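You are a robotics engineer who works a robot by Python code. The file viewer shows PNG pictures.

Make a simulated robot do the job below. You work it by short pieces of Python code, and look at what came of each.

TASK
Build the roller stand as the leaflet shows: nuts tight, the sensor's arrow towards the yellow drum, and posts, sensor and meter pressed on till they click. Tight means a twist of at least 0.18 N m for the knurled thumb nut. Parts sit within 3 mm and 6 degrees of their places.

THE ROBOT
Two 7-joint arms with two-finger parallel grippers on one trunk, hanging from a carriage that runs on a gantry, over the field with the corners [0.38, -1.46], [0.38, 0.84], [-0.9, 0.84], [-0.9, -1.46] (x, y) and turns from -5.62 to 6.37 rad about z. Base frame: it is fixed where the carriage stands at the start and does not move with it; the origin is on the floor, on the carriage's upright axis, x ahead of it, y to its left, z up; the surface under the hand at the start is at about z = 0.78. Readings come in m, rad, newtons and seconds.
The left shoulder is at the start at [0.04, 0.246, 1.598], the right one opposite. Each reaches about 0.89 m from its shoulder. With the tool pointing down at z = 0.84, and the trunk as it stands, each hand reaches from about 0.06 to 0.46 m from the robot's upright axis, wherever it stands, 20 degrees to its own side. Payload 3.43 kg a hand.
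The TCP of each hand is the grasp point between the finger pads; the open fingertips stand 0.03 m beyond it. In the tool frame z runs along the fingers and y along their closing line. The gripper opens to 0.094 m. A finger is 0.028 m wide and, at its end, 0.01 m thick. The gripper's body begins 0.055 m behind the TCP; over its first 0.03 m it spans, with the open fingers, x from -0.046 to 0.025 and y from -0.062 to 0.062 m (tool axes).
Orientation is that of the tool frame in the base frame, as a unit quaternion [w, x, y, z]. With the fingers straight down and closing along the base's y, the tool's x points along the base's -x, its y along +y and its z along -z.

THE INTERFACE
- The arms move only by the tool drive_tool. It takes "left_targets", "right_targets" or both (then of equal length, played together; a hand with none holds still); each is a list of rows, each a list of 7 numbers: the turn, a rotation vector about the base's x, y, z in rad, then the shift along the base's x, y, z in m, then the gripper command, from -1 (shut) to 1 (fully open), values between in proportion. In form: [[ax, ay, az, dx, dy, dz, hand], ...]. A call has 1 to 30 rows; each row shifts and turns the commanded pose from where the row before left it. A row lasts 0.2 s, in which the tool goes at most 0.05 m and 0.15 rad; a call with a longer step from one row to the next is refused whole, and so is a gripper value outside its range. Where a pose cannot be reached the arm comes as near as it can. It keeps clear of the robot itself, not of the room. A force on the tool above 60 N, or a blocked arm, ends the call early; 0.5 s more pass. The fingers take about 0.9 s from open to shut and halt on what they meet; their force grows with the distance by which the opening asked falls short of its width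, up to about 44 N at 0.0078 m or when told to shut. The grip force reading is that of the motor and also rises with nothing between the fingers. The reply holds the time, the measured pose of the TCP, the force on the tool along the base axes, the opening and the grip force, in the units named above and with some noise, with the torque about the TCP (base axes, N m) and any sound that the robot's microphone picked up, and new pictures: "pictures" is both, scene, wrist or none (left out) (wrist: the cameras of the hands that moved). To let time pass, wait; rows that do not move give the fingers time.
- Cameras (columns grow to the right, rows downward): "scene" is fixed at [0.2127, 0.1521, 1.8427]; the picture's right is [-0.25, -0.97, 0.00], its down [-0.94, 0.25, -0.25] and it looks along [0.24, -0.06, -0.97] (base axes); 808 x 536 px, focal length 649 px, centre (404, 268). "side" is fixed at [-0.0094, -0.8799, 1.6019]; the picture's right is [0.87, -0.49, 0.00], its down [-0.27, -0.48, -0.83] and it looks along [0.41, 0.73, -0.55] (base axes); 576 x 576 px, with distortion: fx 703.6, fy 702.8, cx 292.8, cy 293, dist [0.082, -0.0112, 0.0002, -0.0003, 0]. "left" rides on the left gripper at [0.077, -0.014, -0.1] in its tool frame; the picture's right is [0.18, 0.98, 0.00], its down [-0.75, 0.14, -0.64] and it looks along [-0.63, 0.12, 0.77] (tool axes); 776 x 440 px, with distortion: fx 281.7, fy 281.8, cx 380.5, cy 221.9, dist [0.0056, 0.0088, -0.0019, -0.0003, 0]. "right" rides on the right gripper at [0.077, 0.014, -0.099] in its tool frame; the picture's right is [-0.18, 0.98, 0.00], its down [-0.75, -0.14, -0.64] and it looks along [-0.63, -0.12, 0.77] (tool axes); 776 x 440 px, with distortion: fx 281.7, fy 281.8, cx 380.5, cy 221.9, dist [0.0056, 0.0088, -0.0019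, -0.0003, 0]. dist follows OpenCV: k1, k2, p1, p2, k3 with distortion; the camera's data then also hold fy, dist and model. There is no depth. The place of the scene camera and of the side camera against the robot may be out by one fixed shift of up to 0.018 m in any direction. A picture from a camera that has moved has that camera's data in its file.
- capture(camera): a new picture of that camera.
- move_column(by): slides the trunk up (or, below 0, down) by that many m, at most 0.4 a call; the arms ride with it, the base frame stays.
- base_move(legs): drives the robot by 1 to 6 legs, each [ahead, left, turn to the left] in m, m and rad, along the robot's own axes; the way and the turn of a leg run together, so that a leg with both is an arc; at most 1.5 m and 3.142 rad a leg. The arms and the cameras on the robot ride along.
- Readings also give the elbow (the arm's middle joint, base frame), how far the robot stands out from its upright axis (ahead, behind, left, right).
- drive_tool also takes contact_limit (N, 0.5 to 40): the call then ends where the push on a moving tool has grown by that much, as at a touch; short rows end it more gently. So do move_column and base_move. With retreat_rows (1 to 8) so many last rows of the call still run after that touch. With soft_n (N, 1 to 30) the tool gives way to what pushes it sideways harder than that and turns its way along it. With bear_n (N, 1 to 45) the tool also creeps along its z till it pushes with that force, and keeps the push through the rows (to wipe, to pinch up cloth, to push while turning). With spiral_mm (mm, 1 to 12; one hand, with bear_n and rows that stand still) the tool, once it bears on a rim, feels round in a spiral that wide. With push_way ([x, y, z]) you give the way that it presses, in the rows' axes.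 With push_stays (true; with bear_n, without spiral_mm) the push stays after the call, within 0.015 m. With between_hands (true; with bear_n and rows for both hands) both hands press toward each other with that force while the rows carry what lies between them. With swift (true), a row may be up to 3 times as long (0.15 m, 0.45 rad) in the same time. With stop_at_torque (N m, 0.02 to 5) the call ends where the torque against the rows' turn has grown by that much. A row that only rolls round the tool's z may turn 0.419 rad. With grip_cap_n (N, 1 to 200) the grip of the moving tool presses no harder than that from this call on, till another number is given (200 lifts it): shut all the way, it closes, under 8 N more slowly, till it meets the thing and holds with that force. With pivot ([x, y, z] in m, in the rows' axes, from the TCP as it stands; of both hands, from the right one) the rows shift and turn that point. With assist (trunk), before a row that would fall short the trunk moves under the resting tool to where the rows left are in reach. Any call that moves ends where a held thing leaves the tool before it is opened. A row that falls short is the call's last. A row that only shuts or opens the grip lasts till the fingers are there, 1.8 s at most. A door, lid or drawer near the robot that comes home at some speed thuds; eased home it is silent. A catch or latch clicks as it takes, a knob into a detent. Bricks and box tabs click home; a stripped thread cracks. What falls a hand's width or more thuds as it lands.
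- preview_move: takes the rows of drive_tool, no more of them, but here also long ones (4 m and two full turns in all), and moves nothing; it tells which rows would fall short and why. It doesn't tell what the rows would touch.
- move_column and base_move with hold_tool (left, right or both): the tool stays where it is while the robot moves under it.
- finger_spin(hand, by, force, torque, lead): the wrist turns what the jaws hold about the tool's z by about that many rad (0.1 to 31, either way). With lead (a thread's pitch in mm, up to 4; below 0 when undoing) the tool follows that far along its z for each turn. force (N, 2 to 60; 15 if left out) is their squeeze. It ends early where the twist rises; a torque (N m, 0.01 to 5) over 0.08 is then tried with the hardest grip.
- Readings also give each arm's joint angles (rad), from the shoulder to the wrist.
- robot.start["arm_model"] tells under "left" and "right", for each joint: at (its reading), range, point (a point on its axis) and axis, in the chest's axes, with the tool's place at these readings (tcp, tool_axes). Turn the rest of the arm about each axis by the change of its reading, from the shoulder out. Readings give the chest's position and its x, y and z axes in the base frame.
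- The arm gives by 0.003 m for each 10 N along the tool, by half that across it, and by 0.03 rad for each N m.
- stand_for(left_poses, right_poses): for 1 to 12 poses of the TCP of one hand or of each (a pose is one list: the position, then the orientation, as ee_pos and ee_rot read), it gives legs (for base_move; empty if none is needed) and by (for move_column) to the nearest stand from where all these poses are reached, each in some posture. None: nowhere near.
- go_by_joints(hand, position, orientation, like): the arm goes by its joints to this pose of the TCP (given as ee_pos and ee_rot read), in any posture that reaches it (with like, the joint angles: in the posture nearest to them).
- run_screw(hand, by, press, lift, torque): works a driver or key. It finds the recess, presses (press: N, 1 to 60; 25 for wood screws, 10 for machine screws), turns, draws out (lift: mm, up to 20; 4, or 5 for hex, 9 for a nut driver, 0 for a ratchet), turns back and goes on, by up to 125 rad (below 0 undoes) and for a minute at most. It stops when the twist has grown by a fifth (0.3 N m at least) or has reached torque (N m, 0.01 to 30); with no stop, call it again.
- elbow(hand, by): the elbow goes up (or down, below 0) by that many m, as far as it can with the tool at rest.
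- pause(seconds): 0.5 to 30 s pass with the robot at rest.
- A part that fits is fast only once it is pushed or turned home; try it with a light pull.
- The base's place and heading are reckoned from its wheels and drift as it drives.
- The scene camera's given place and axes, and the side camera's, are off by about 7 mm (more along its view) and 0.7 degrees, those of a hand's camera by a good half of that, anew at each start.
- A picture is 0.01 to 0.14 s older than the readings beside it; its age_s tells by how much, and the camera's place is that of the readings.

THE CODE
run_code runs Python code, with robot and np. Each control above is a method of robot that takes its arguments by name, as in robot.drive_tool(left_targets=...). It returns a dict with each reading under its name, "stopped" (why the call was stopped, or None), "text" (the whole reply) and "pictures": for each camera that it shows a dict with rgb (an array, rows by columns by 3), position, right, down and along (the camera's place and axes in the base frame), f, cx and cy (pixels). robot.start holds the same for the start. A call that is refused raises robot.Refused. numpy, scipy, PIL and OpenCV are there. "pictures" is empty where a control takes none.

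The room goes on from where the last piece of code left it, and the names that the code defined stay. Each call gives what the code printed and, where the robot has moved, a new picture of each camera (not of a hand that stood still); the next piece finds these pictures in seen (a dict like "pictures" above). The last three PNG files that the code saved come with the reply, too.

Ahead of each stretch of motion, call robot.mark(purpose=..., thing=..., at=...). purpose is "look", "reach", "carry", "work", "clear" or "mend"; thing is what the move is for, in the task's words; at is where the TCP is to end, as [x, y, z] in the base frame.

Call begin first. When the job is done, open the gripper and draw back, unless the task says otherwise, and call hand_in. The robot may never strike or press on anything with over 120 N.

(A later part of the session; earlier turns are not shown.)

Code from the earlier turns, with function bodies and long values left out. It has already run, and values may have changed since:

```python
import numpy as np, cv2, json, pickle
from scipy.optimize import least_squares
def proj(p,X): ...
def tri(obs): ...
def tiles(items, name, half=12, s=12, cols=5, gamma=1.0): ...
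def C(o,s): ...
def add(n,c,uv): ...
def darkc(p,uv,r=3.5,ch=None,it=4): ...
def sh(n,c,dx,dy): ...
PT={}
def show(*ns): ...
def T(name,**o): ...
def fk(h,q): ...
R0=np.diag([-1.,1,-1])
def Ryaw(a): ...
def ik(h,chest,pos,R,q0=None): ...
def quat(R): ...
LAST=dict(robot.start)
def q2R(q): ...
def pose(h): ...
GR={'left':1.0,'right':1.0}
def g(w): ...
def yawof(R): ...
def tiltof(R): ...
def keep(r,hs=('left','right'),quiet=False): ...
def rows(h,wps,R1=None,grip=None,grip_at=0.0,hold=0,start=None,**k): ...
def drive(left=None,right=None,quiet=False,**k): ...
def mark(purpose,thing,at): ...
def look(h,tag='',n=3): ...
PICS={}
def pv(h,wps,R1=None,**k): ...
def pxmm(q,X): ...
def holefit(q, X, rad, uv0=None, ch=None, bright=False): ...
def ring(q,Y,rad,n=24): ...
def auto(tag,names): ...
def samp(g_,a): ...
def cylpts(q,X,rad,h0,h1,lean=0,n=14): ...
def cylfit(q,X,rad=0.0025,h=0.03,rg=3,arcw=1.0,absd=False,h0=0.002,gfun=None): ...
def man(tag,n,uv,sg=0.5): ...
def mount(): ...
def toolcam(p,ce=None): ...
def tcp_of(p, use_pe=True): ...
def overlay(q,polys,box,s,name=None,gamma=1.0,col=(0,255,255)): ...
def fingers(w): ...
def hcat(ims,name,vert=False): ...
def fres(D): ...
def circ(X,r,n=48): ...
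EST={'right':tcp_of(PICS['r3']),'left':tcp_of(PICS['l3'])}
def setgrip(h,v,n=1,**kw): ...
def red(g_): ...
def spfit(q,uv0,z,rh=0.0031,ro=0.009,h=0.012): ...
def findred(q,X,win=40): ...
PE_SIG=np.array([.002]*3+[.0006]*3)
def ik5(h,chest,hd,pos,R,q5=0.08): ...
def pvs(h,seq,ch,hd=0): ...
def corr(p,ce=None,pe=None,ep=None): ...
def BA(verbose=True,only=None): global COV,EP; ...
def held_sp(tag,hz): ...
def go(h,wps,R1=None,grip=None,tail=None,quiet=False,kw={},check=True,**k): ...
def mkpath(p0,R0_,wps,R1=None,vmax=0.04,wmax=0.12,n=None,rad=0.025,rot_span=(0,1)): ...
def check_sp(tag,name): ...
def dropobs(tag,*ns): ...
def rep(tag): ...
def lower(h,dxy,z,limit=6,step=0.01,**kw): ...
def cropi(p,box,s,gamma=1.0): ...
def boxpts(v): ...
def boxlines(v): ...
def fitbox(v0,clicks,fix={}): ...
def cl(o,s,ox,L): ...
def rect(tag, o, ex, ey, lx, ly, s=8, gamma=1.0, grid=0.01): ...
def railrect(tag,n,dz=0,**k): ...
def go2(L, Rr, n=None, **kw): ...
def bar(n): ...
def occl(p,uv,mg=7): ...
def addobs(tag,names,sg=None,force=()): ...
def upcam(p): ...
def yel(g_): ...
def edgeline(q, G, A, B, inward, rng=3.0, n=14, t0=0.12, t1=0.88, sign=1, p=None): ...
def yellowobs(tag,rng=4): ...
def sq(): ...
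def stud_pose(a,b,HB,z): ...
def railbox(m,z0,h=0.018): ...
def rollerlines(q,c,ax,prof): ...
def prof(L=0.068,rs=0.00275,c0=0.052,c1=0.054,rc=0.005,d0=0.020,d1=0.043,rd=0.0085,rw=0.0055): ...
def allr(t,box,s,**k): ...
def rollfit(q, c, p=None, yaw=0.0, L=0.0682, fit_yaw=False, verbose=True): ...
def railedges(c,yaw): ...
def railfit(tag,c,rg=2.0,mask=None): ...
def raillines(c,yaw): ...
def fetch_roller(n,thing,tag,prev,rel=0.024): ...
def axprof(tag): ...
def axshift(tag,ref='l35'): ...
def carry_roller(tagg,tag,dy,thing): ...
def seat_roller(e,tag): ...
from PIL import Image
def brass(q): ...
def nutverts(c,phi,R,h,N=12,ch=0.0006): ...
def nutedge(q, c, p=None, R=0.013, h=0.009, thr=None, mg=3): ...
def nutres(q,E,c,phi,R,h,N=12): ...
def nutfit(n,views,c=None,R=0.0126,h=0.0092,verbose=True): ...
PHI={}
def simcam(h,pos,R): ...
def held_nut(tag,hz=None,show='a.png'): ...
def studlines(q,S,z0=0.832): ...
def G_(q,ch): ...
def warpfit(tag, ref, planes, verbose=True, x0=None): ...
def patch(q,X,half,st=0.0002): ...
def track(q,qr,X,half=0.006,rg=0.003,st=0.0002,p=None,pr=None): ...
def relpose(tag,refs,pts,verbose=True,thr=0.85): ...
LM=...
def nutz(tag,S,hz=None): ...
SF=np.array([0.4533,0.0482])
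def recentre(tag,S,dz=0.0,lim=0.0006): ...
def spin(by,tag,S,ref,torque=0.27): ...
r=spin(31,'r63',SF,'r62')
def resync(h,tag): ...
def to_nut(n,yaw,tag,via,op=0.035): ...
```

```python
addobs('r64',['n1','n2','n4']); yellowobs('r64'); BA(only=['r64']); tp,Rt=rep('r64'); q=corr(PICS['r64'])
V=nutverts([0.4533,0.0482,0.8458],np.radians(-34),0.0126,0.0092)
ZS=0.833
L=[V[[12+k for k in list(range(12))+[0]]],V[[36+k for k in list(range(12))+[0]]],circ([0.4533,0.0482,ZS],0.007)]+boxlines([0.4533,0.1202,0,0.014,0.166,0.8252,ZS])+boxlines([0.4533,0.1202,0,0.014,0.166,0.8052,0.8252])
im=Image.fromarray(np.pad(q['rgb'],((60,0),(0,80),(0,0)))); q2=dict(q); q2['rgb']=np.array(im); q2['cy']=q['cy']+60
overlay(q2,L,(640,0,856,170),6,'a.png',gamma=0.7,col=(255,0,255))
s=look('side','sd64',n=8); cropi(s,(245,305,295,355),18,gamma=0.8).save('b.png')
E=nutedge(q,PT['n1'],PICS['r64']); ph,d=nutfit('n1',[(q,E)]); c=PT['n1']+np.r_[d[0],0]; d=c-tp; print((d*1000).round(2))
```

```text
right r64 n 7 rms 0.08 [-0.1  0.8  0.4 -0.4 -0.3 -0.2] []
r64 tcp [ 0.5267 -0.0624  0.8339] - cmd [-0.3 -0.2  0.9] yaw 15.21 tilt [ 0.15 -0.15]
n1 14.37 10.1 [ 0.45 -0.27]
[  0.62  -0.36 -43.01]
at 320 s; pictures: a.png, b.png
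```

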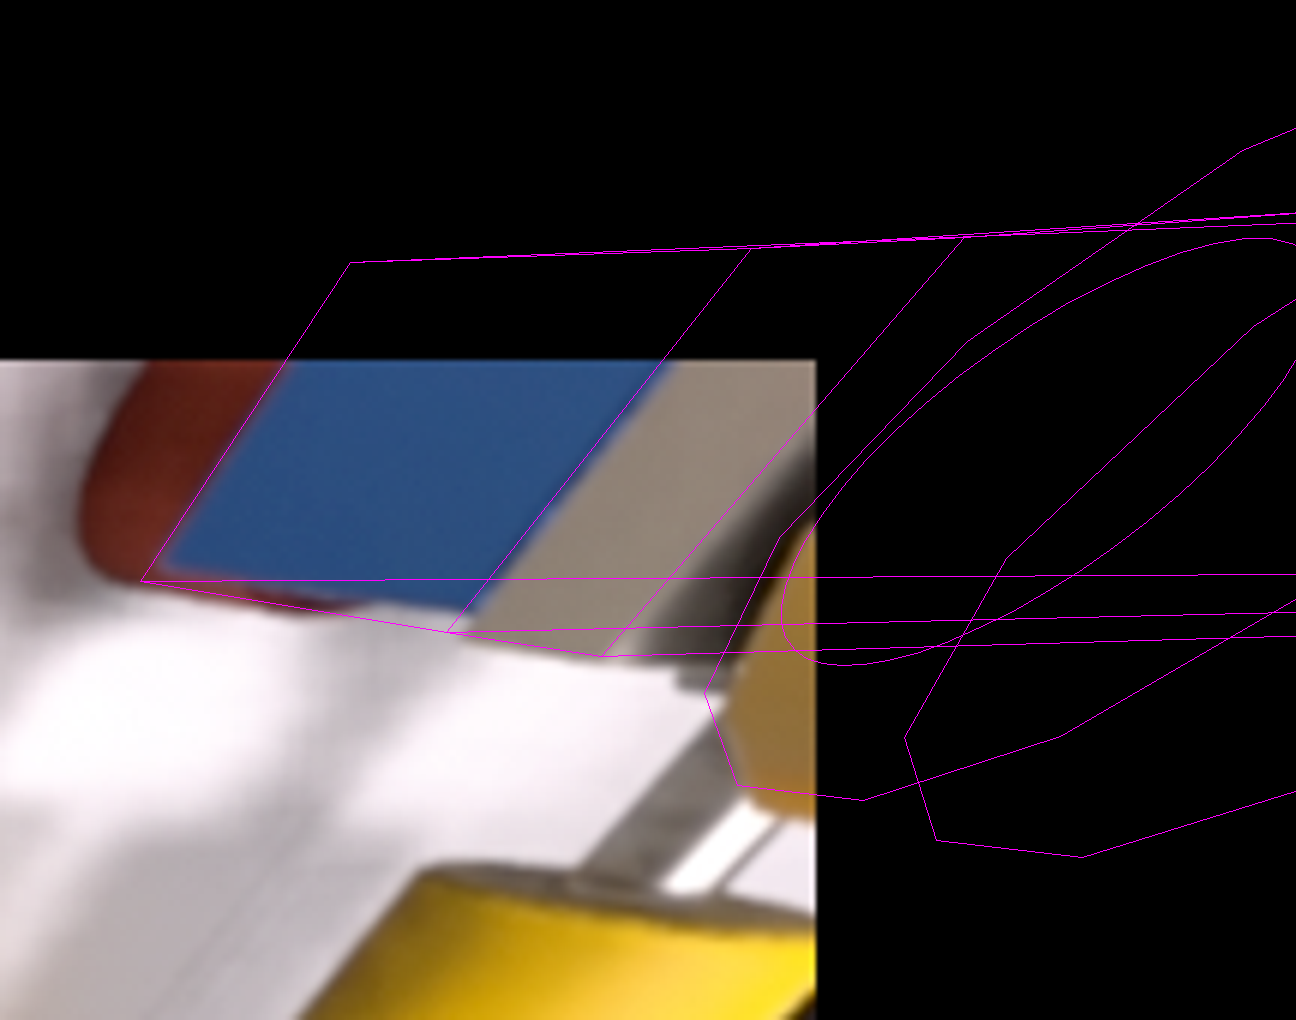

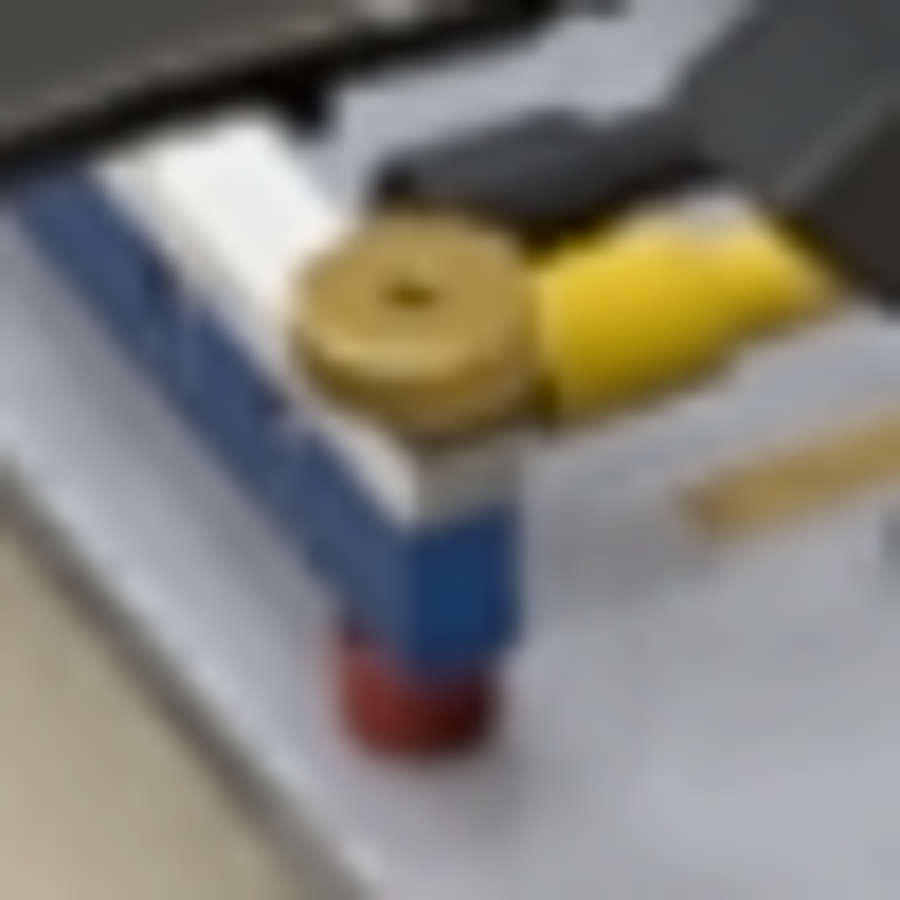

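```python
def grip_carry_nut(d,S,tagg,tag,yaw,via,lm):
    p0=EST['right'][0]; Rg=EST['right'][1]; e=(d-Rg@np.array([0,-0.0005,0]))[:2]
    go('right',[np.r_[p0[:2]+e,0.812]],vmax=0.012,tail=[-1])
    p=look('right',tagg); c,Y=held_nut(tagg,show='c.png'); assert 0.023<LAST['right_width']<0.026
    H=R0@((c+Y)/2); H[1]=-0.0004; assert abs(H[0])<0.0015,H
    R=Ryaw(yaw); tgt=np.r_[S[:2]-(R@H)[:2]+[0.0001,-0.0003],0.898]; p0=EST['right'][0]
    mark('carry','thumb nut',np.r_[tgt[:2],0.872])
    go('right',[p0+[0,0,0.075]]+via+[tgt],R,rad=0.03,vmax=0.04,hold=1,rot_span=(0.15,0.9))
    p=look('right',tag)
    if lm: addobs(tag,lm); BA(only=[tag])
    tp,Rt=rep(tag); q=corr(p)
    hcat([overlay(q,studlines(q,S,ZS),(345,115,410,180),11,gamma=0.8,col=(255,0,255)),cropi(p,(345,115,410,180),11,gamma=0.8)],'a.png')
    e=(S-tp-Rt@H)[:2]; print('to correct',(e*1000).round(2)); return e,H
def studpt(n): return np.r_[PT[n][:2]+[0.0002,0],0.8428]
SB=studpt('BRt')
e,HN=grip_carry_nut(d,SB,'r65','r66',np.radians(10),[np.array([0.565,0.015,0.901])],['n2','n4'])
```

```text
right t=322.1 [ 0.5281 -0.0626  0.8128] yaw 15.29 tilt [ 0.24 -0.08] F [-0.3, -0.1, -0.6] M [0.0, 0.02, 0.0] w 0.0242 gf 44.0 q [-0.34  0.06 -0.2   1.84  0.13 -1.5  -0.18]
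  stopped: None | ["right joints allow a turn about the tool's z of: [2.967, -4.887]", 'stops so far: 1, the hardest at 76 N'] chest [0.2187, 0.1316, 1.3892]
held 27.17 25.2 [-0.06 -0.71]
held nut 83 [ -0.06  -1.21 -21.2 ] hole [ -0.38  -0.13 -21.2 ] 2.76 [376.94 184.07]
right t=324.3 [0.578  0.0497 0.8987] yaw 10.44 tilt [-0.23 -0.02] F [0.3, -0.8, -0.7] M [-0.04, -0.03, 0.02] w 0.0242 gf 44.8 q [-0.06  0.08 -0.55  1.86  0.18 -1.77  0.19]
  stopped: None | ["right joints allow a turn about the tool's z of: [3.491, -0.175]", 'stops so far: 1, the hardest at 76 N'] chest [0.2187, 0.1315, 1.3892]
right r66 n 2 rms 0.19 [-1.4  0.8  1.6 -0.5 -0.7  0.4] []
r66 tcp [0.5781 0.0492 0.8991] - cmd [0.4 0.8 1.1] yaw 10.36 tilt [-0.34  0.03]
to correct [-0.51 -0.41]
at 324 s; pictures: scene, right, side, c.png, a.png
```

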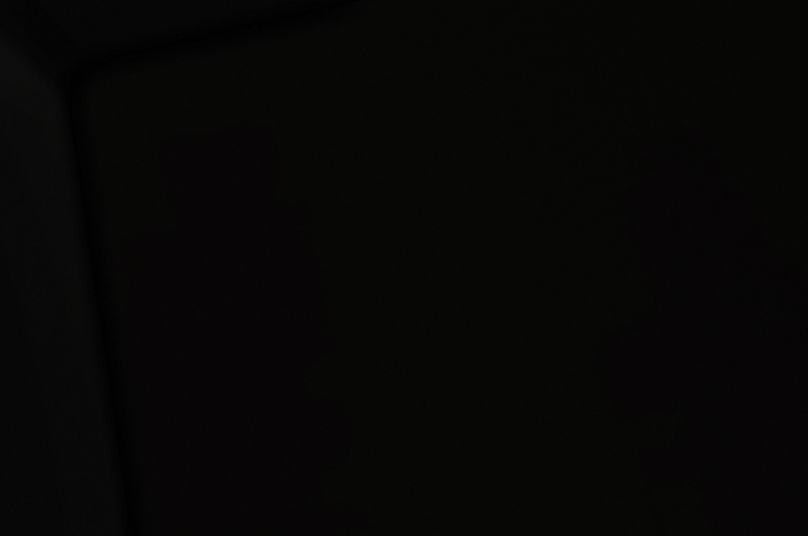

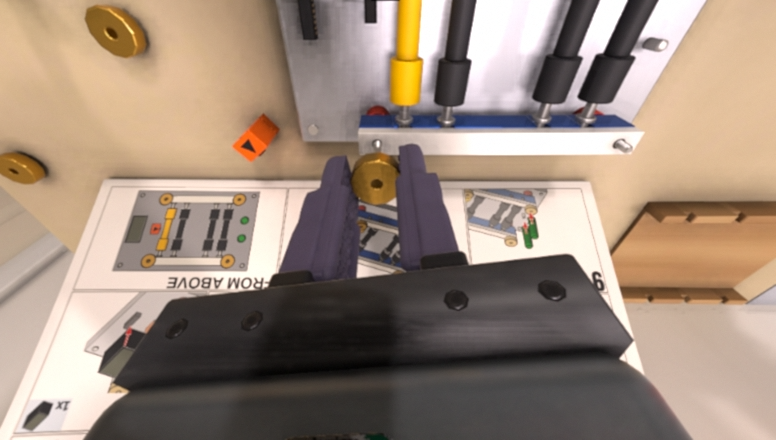

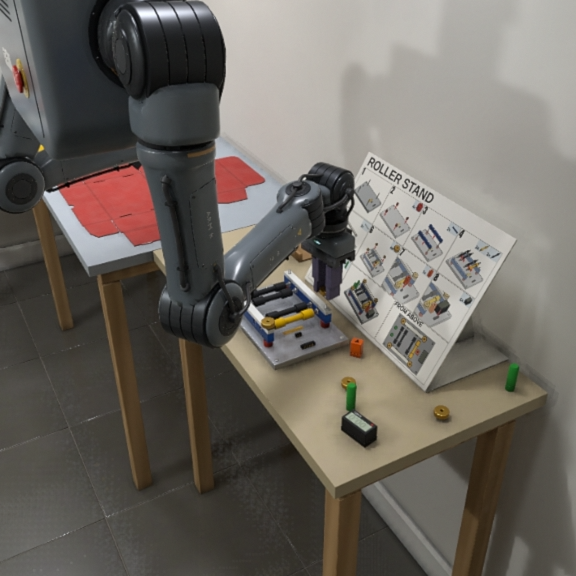

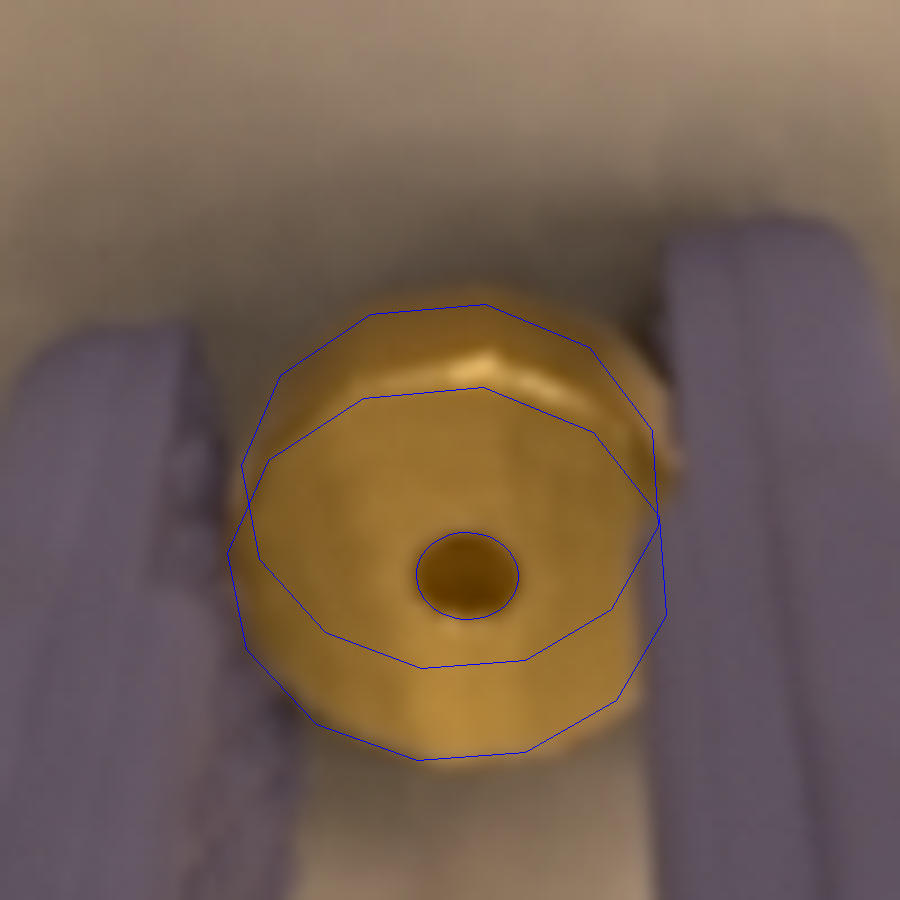

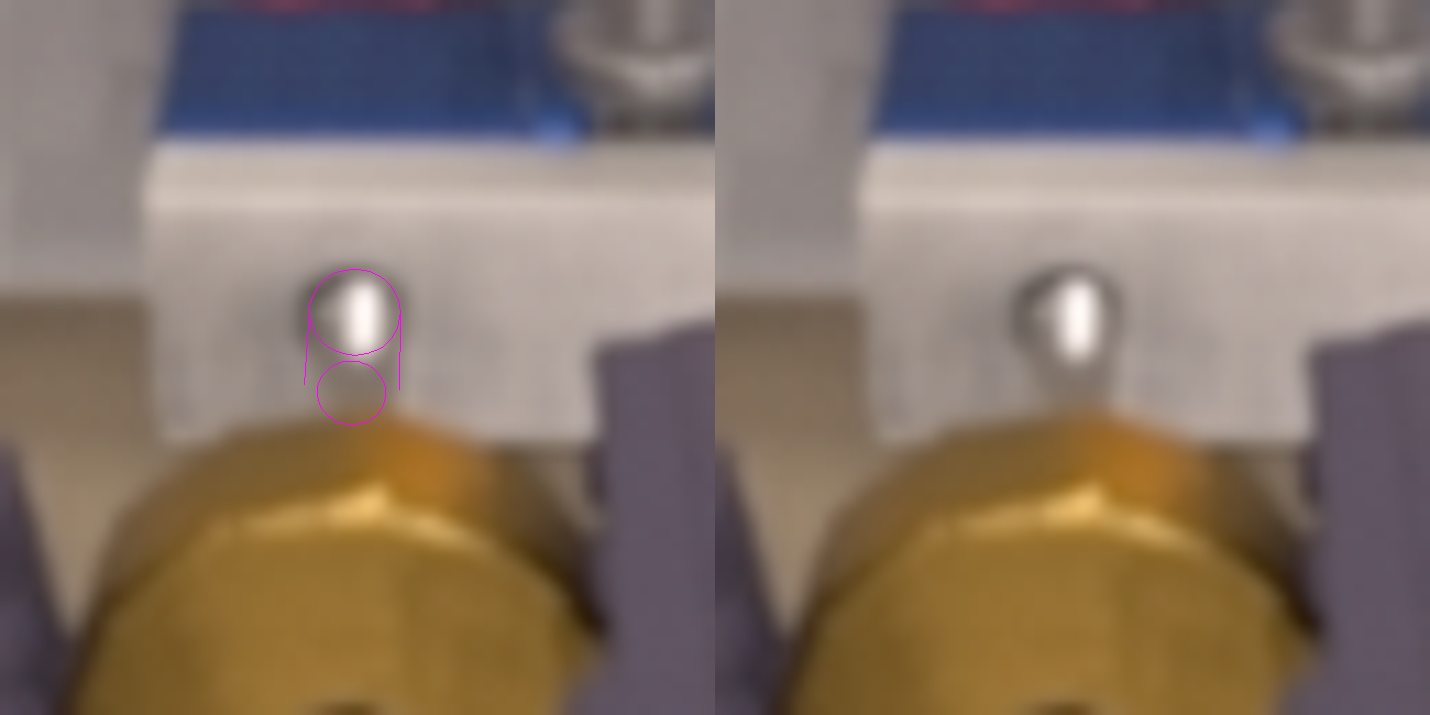

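```python
def set_nut(e,tag):
    p0=EST['right'][0]; dz=p0[2]-0.876
    r=drive(right=[[0,0,0,float(e[0]),float(e[1]),-dz/4,-1]]+[[0,0,0,0,0,-dz/4,-1]]*3+[[0,0,0,0,0,-0.0015,-1]]*6,contact_limit=4)
    EST['right']=(np.array([p0[0]+e[0],p0[1]+e[1],0.867 if r['stopped'] is None else pose('right')[0][2]]),EST['right'][1])
    p=look('right',tag); tp,Rt=rep(tag); held_nut(tag); return r,tp
r,tp=set_nut(0.8*e,'r67'); addobs('r67',['n2','n4']); BA(only=['r67']); rep('r67')
```

```text
right t=326.9 [0.5774 0.0487 0.8707] yaw 10.44 tilt [-0.34 -0.03] F [-0.5, -0.6, 0.6] M [-0.01, -0.02, -0.02] w 0.0242 gf 43.9 q [-0.08  0.08 -0.54  1.79  0.18 -1.7   0.18]
  stopped: stopped in row 10 (right hand): the force on the tool changed by as much as was asked; the commanded pose now lies on the row's line, as far along as the tool got | ["right joints allow a turn about the tool's z of: [3.665, -3.316]", 'stops so far: 1, the hardest at 76 N', "stopped in row 10 (right hand): the force on the tool changed by as much as was asked; the commanded pose now lies on the row's line, as far along as the tool got"] chest [0.2187, 0.1316, 1.3892]
r67 tcp [0.5774 0.0491 0.8728] - cmd [0.1 1.1 2.1] yaw 10.49 tilt [-0.26 -0.08]
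held 48.39 25.0 [-0.38 -0.18]
held nut 84 [ -0.38  -0.68 -21.2 ] hole [ -0.36  -0.17 -21.2 ] 2.73 [376.89 184.11]
right r67 n 1 rms 0.05 [-0.3 -0.4 -0.6 -0.1  0.2 -0.2] []
r67 tcp [0.5772 0.0494 0.8726] - cmd [-0.   1.3  1.9] yaw 10.48 tilt [-0.22 -0.06]
at 327 s; pictures: scene, right, side, a.png
```

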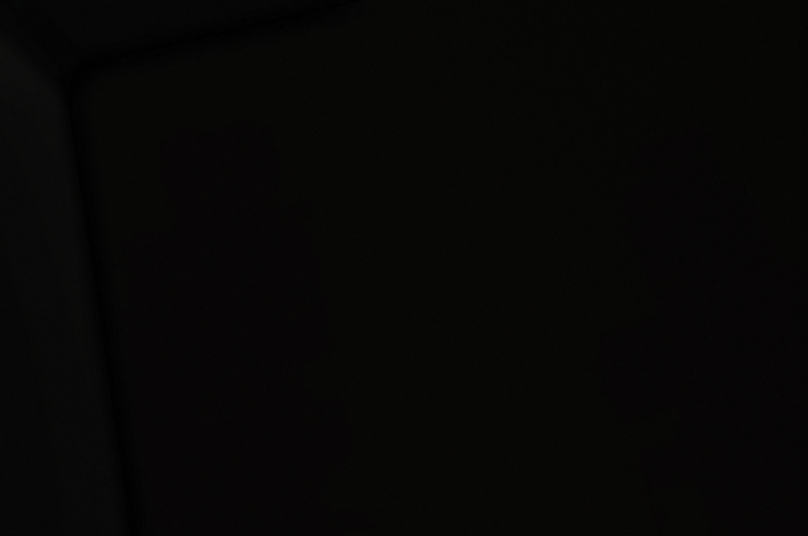

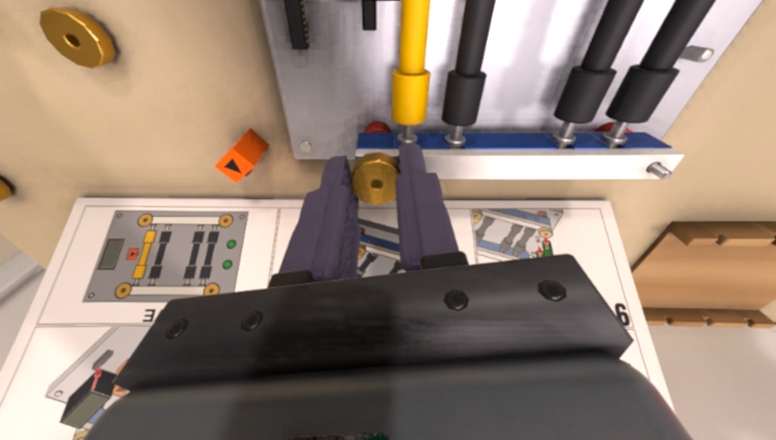

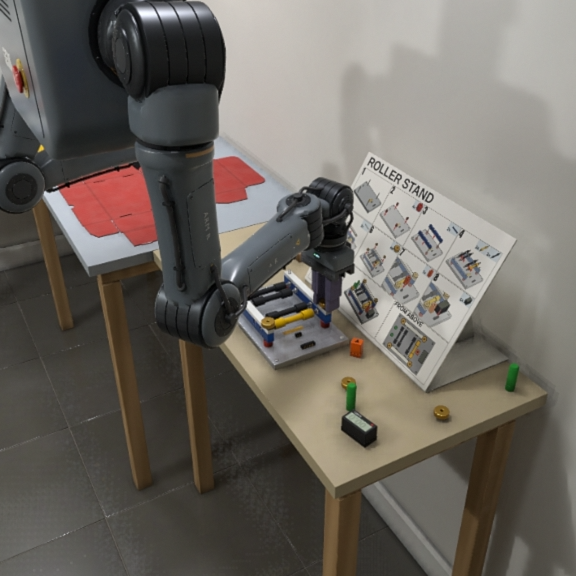

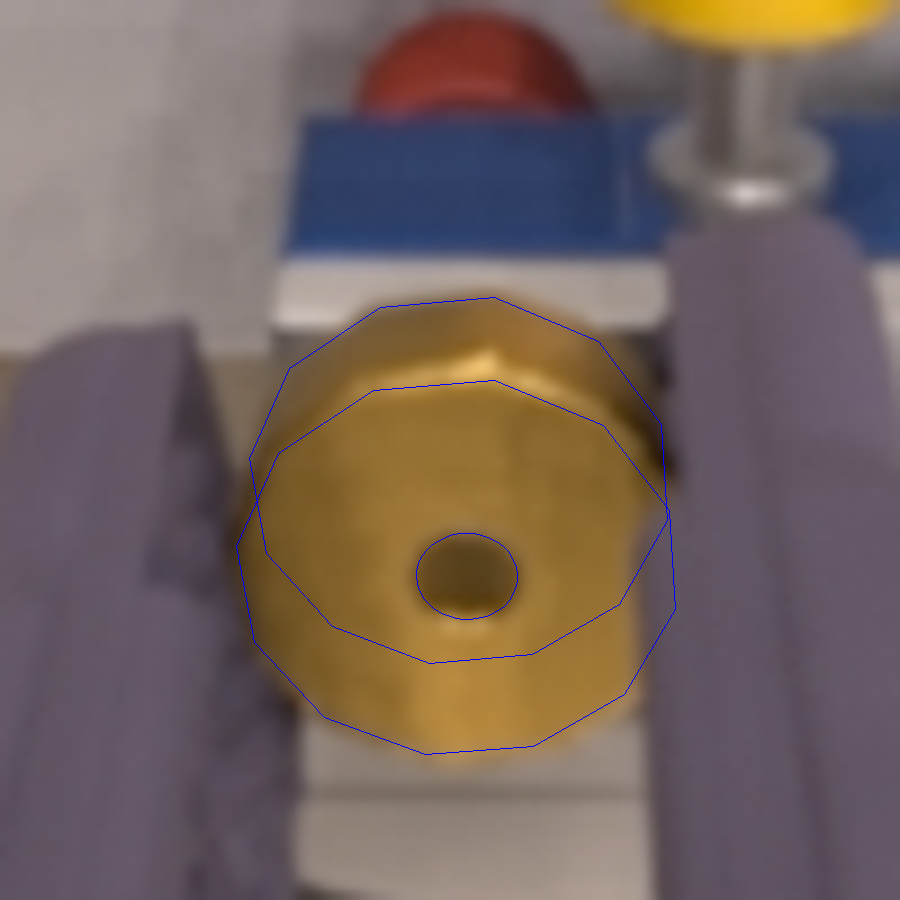

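```python
def spin_home(S,tag,maxcalls=4):
    mark('work','thumb nut',np.r_[S[:2],0.868]); tot=0
    for k in range(maxcalls):
        r=spin(31,tag+'_%d'%k,S,None); tot+=r['fingers rolled']
        c,Y=held_nut(tag+'_%d'%k); tp,Rt=tcp_of(PICS[tag+'_%d'%k]); print('total',round(tot,2),'tcp',tp.round(4))
        if r['stopped'] is not None: break
        off=R0@((c+Y)/2)-[0,-0.0002,0]; off[2]=0
        if np.linalg.norm(off)>0.003: print('nut off'); break
        if np.linalg.norm(off)>0.0012:
            e=Rt@off; print('recentre',e.round(4)); drive(right=[[0,0,0,float(e[0]),float(e[1]),0,g(0.034)]],quiet=True)
    return tag+'_%d'%k
lt=spin_home(SB,'r68')
```

```text
right t=387.6 [0.5765 0.0483 0.8692] yaw 179.31 tilt [ 0.34 -0.69] F [0.2, 0.3, -0.7] M [-0.01, -0.03, -0.03] w 0.0388 gf 0.0 q [ 0.17  0.15 -0.94  1.64  1.42 -1.79  2.66]
  stopped: None | ['left_mean force: [-0.19, -0.13, 0.02]', 'right_mean force: [-0.15, -0.16, 0.01]', 'stops so far: 1, the hardest at 76 N', 'fingers rolled: 19.024', 'strokes: 7'] chest [0.2187, 0.1316, 1.3892]
held 26.66 0.4 [1.68 0.12]
held nut 103 [  1.68  -0.38 -21.2 ] hole [  1.66  -0.49 -21.2 ] 2.9 [377.02 187.67]
total 19.02 tcp [0.5761 0.0488 0.8675]
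recentre [-0.0017  0.0003 -0.    ]
right t=436.0 [0.5756 0.0493 0.8661] yaw -58.16 tilt [ 0.65 -0.49] F [-0.1, -0.9, -0.9] M [-0.01, 0.0, 0.02] w 0.0383 gf 0.0 q [-0.05  0.1  -0.63  1.77  0.54 -1.67  1.1 ]
  stopped: the twist at the wrist rose to the torque asked for | ['left_mean force: [0.03, -0.22, -0.13]', 'right_mean force: [0.04, -0.02, 0.02]', 'stops so far: 1, the hardest at 76 N', 'fingers rolled: 7.086', 'strokes: 5', 'stopped: the twist at the wrist rose to the torque asked for'] chest [0.2187, 0.1316, 1.3892]
held 11.61 4.1 [ 2.15 -0.01]
held nut 120 [  2.15  -0.51 -21.2 ] hole [  2.03  -0.36 -21.2 ] 2.67 [377.43 188.27]
total 26.11 tcp [0.5767 0.0479 0.8662]
at 436 s; pictures: scene, right, side, a.png
```

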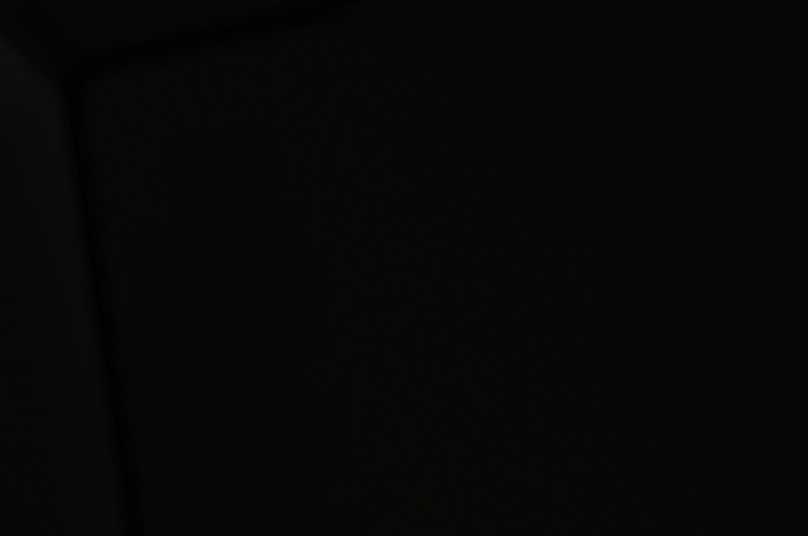

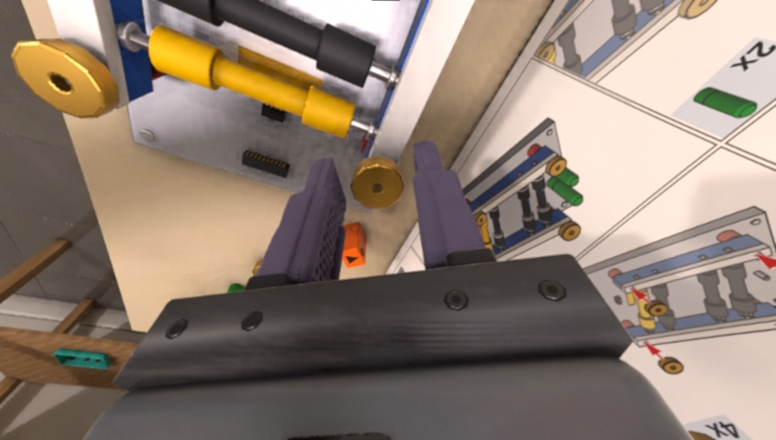

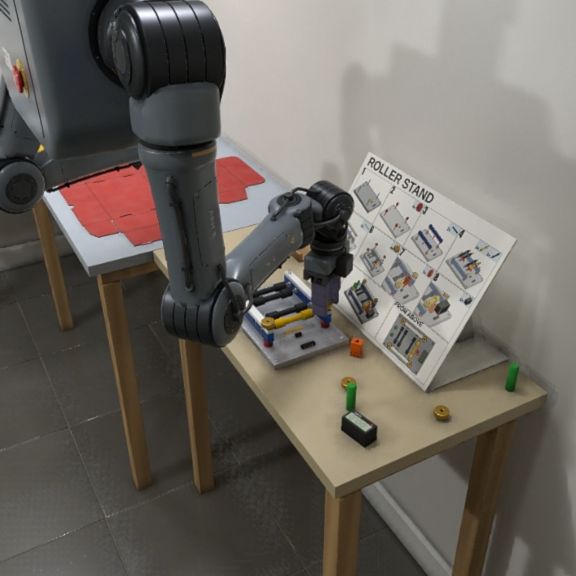

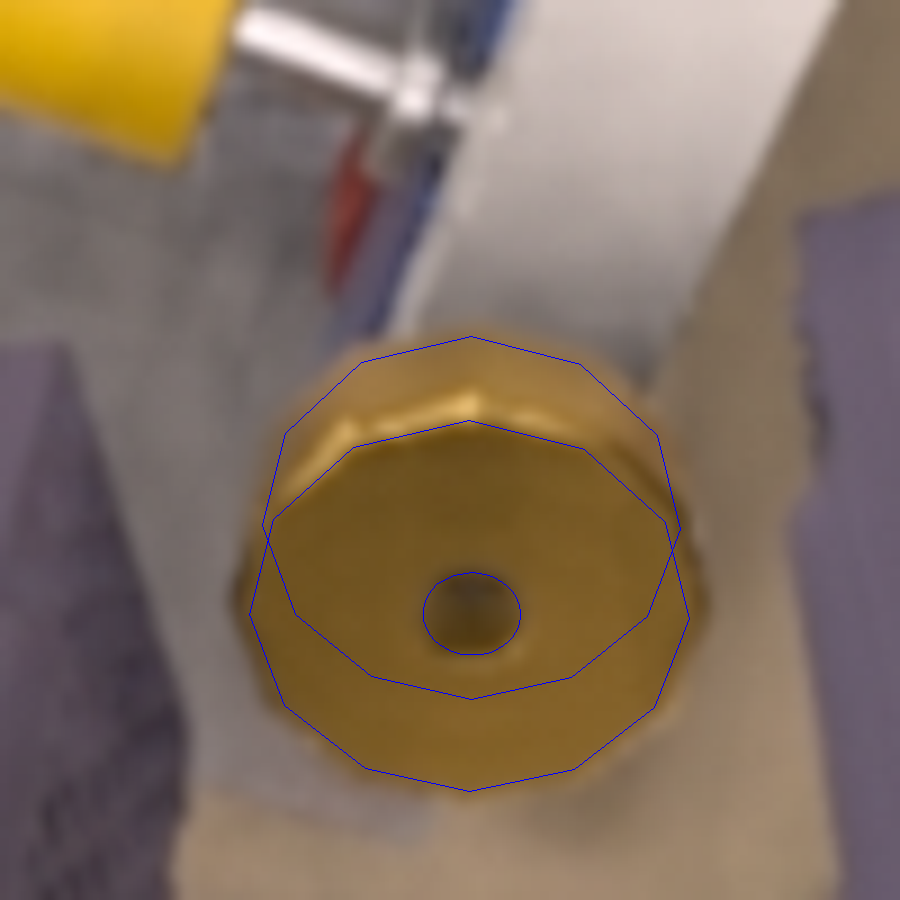

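```python
tag=lt; p=PICS[tag]; q=corr(p)
NF=np.array([0.4533,0.0482,0.8458]); NB=np.array([0.5773,0.0483,0.8458])
def ncirc(c): return [circ(c,0.0026),circ(c-[0,0,0.0006],0.0124),circ(c-[0,0,0.0086],0.0124)]
def stripl(x): return boxlines([x,0.1202,0,0.014,0.166,0.8252,0.833])[:2]
def edgepts(q,A,B,inward,G,sign=0,p=None,**k): return edgeline(q,G,A,B,inward,sign=sign,p=p,**k)
G=np.ascontiguousarray(q['rgb'].astype(np.float32).mean(2))
EF=nutedge(q,NF,p); EB=nutedge(q,NB,p); print(len(EF),len(EB))
uF=holefit(q,NF,0.0026)[0]; uB=holefit(q,NB,0.0027)[0]; uS=holefit(q,PT['scFR'],0.004,bright=True)[0]
Ls=[((0.5843,0.066,0.833),(0.5843,0.11,0.833),(-1,0,0)),((0.5703,0.066,0.833),(0.5703,0.11,0.833),(1,0,0))]
EP_=[edgeline(q,G,A,B,i,sign=1,p=p) for A,B,i in Ls]; print([len(e) for e in EP_])
def ld(q,A,B,E):
    a,b=proj(q,[A,B]); t=(b-a)/np.linalg.norm(b-a); return (E-a)@np.array([t[1],-t[0]])
def f(v):
    qq=corr(p,None,v[:6]*1e-3); c=NB+[0,0,v[6]*1e-3]
    return np.r_[(proj(qq,NF)[0]-uF)/0.5,(proj(qq,PT['scFR'])[0]-uS)/0.4,(proj(qq,c)[0]-uB)/0.4,nutres(qq,EB,c,np.radians(-54),0.0126,0.0092)/3,np.concatenate([ld(qq,A,B,E)/2.0 for (A,B,_),E in zip(Ls[:1],EP_) if len(E)]),v[:6]*1e-3/PE_SIG]
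s=least_squares(f,np.zeros(7),jac=lambda v:np.array([(f(v+0.03*e)-f(v-0.03*e))/0.06 for e in np.eye(len(v))]).T); print(s.x.round(2),s.fun[:6].round(2),np.sqrt(np.diag(np.linalg.inv(s.jac.T@s.jac))).round(2))
qq=corr(p,None,s.x[:6]*1e-3)
overlay(qq,ncirc(NF)+ncirc(NB)+stripl(0.5773)+stripl(0.4533)+[circ(PT['scFR'],0.004)],(0,0,480,230),3.2,'a.png',gamma=0.8,col=(255,0,255))
```

```text
114 119
[14, 9]
[ 12.81 -14.51   4.21  -1.78   1.38  -0.42   2.36] [-4.33 -9.96 11.04 13.46 -1.5   0.64] [1.71 1.51 1.52 0.26 0.26 0.26 0.46]
at 436 s; pictures: a.png
```

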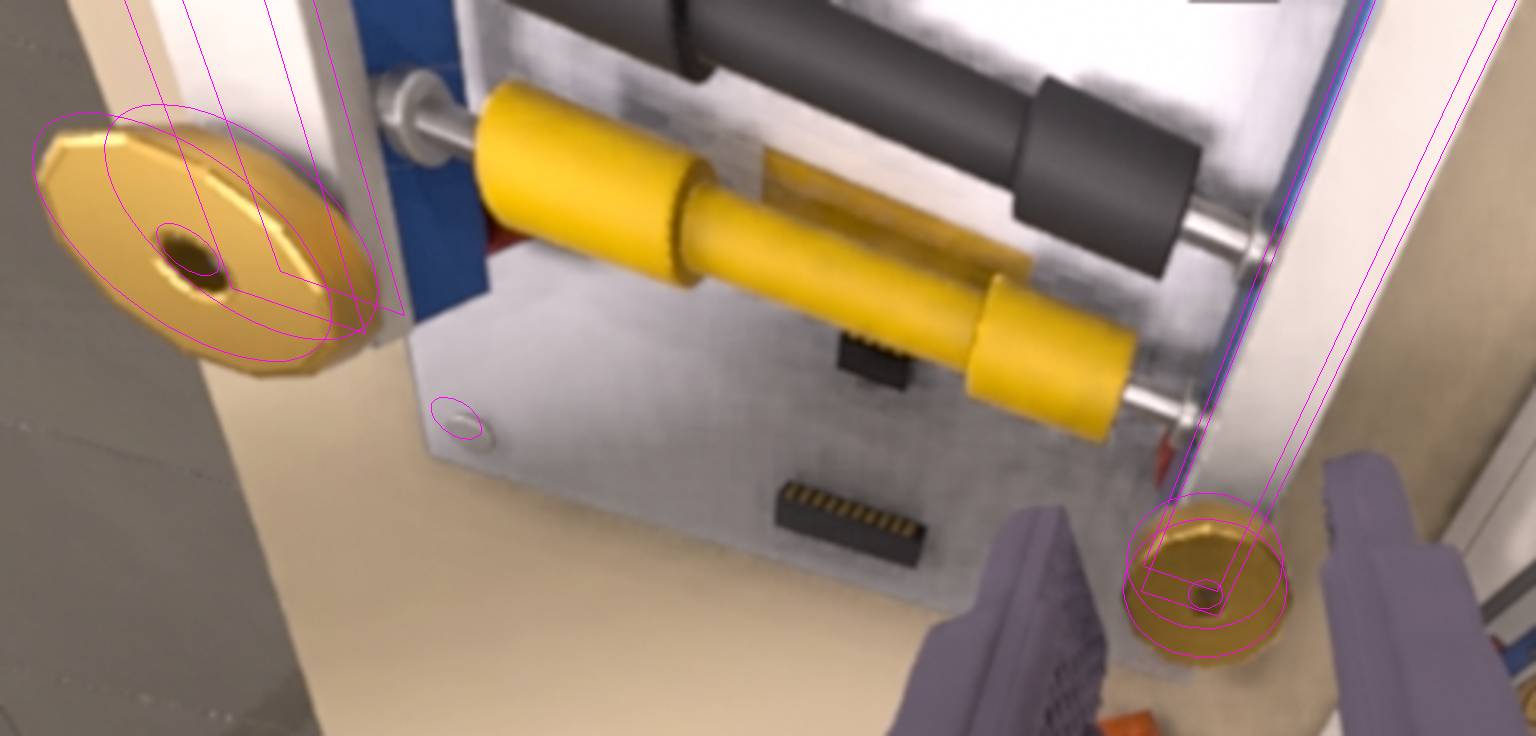

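```python
uS=np.array([470,431])/3.2; uF=holefit(q,NF,0.0026,uv0=(60.6,82.2))[0]; print(uF,uB)
MAN=[(PT['scFR'],uS),(PT['y1'],np.array([763,147])/3.2),(PT['y2'],np.array([1031,258])/3.2)]
def f(v):
    qq=corr(p,None,v[:6]*1e-3); c=NB+[0,0,v[6]*1e-3]; cf=NF+[0,0,v[7]*1e-3]
    return np.r_[(proj(qq,cf)[0]-uF)/0.5,np.concatenate([(proj(qq,X)[0]-u)/0.4 for X,u in MAN]),(proj(qq,c)[0]-uB)/0.4,nutres(qq,EB,c,np.radians(-54),0.0126,0.0092)/3,v[:6]*1e-3/PE_SIG]
s=least_squares(f,np.zeros(8),jac=lambda v:np.array([(f(v+0.03*e)-f(v-0.03*e))/0.06 for e in np.eye(len(v))]).T); print(s.x.round(2),s.fun[:10].round(2),np.sqrt(np.diag(np.linalg.inv(s.jac.T@s.jac))).round(2))
qq=corr(p,None,s.x[:6]*1e-3); print(PE_SIG)
overlay(qq,ncirc(NF)+ncirc(NB)+stripl(0.5773)+stripl(0.4533)+[circ(PT['scFR'],0.004)],(0,0,480,230),3.2,'a.png',gamma=0.8,col=(255,0,255))
for t in ['r68_0']:
    Image.fromarray(PICS[t]['rgb']).resize((1552,880),Image.BICUBIC).save('b.png')
```

```text
[61.03081254 83.10482637] [377.36983925 188.25681717]
[-1.58 -0.98  0.06  0.21  0.76 -0.11  0.97  0.92] [ 0.21  0.77 -0.9   1.07  0.77 -0.87  1.6  -1.05 -0.79  0.41] [1.56 1.52 1.4  0.27 0.26 0.38 0.46 0.34]
[0.002  0.002  0.002  0.0006 0.0006 0.0006]
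at 436 s; pictures: a.png, b.png
```

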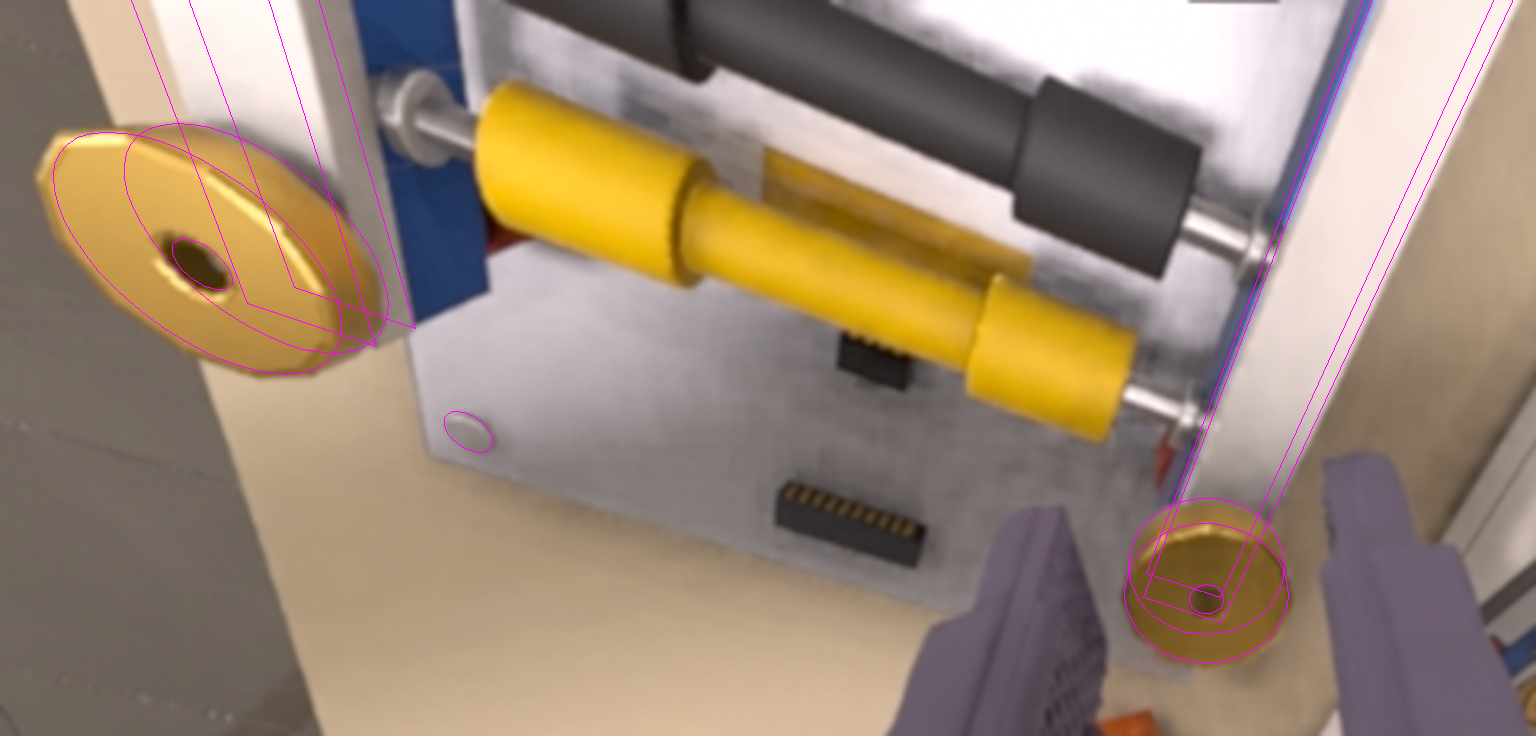

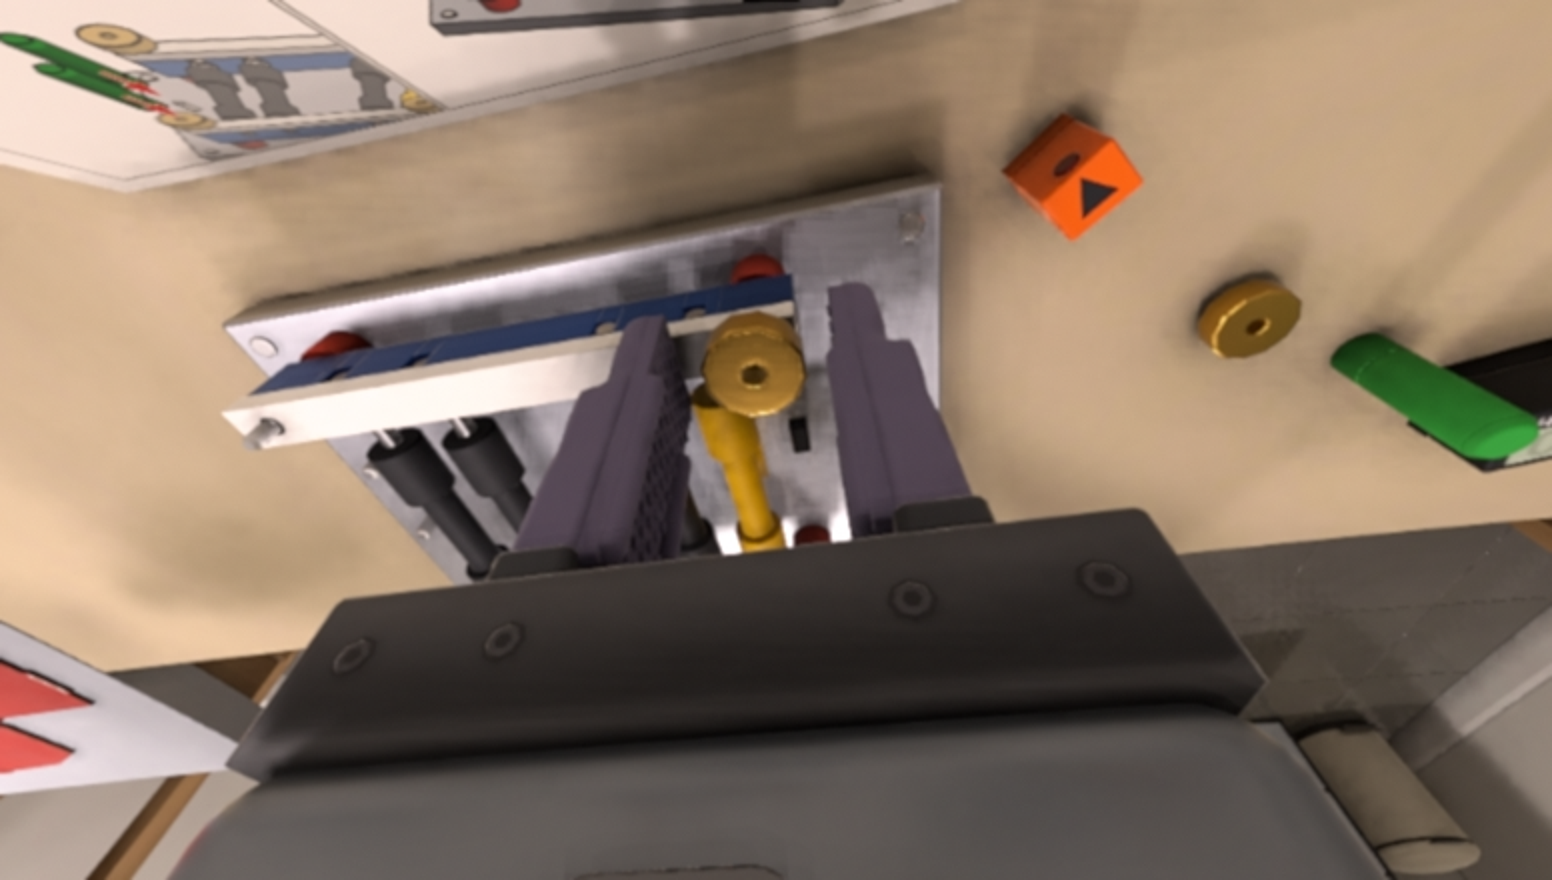

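```python
PICS[lt]['pe']=s.x[:6]*1e-3
resync('right',lt)
d,ph=to_nut('n2',np.radians(15),'r69',[])
addobs('r69',['n2','n4']); yellowobs('r69'); BA(only=['r69']); tp,Rt=rep('r69'); q=corr(PICS['r69'])
E=nutedge(q,PT['n2'],PICS['r69']); ph,d=nutfit('n2',[(q,E)]); c=PT['n2']+np.r_[d[0],0]; d=c-tp; print((d*1000).round(2))
```

```text
EST [0.5763 0.0491 0.866 ]
right t=439.9 [ 0.5283 -0.1127  0.834 ] yaw 14.82 tilt [0.23 0.03] F [-0.6, 0.8, -0.3] M [0.02, 0.0, 0.02] w 0.0354 gf 0.0 q [-0.36  0.   -0.02  1.92  0.05 -1.55 -0.3 ]
  stopped: None | ["right joints allow a turn about the tool's z of: [4.363, -3.84]", 'stops so far: 1, the hardest at 76 N'] chest [0.2187, 0.1315, 1.3892]
r69 tcp [ 0.5278 -0.1119  0.8332] - cmd [-1.  -1.1  0.2] yaw 14.91 tilt [ 0.24 -0.09]
n2 6.25 17.6 [-0.37  0.35]
120 [ 0.5282 -0.1108  0.7909] offset [  0.4   1.1 -42.3] in tool [-0.7  1.  42.3]
right r69 n 6 rms 0.14 [ 0.4  1.1  0.2  0.5 -0.3  0.2] []
r69 tcp [ 0.5283 -0.1123  0.8334] - cmd [-0.4 -1.5  0.4] yaw 14.88 tilt [ 0.18 -0.12]
n2 6.72 17.3 [ 0.35 -0.1 ]
[  0.56   1.11 -42.53]
at 440 s; pictures: scene, right, side, a.png
```

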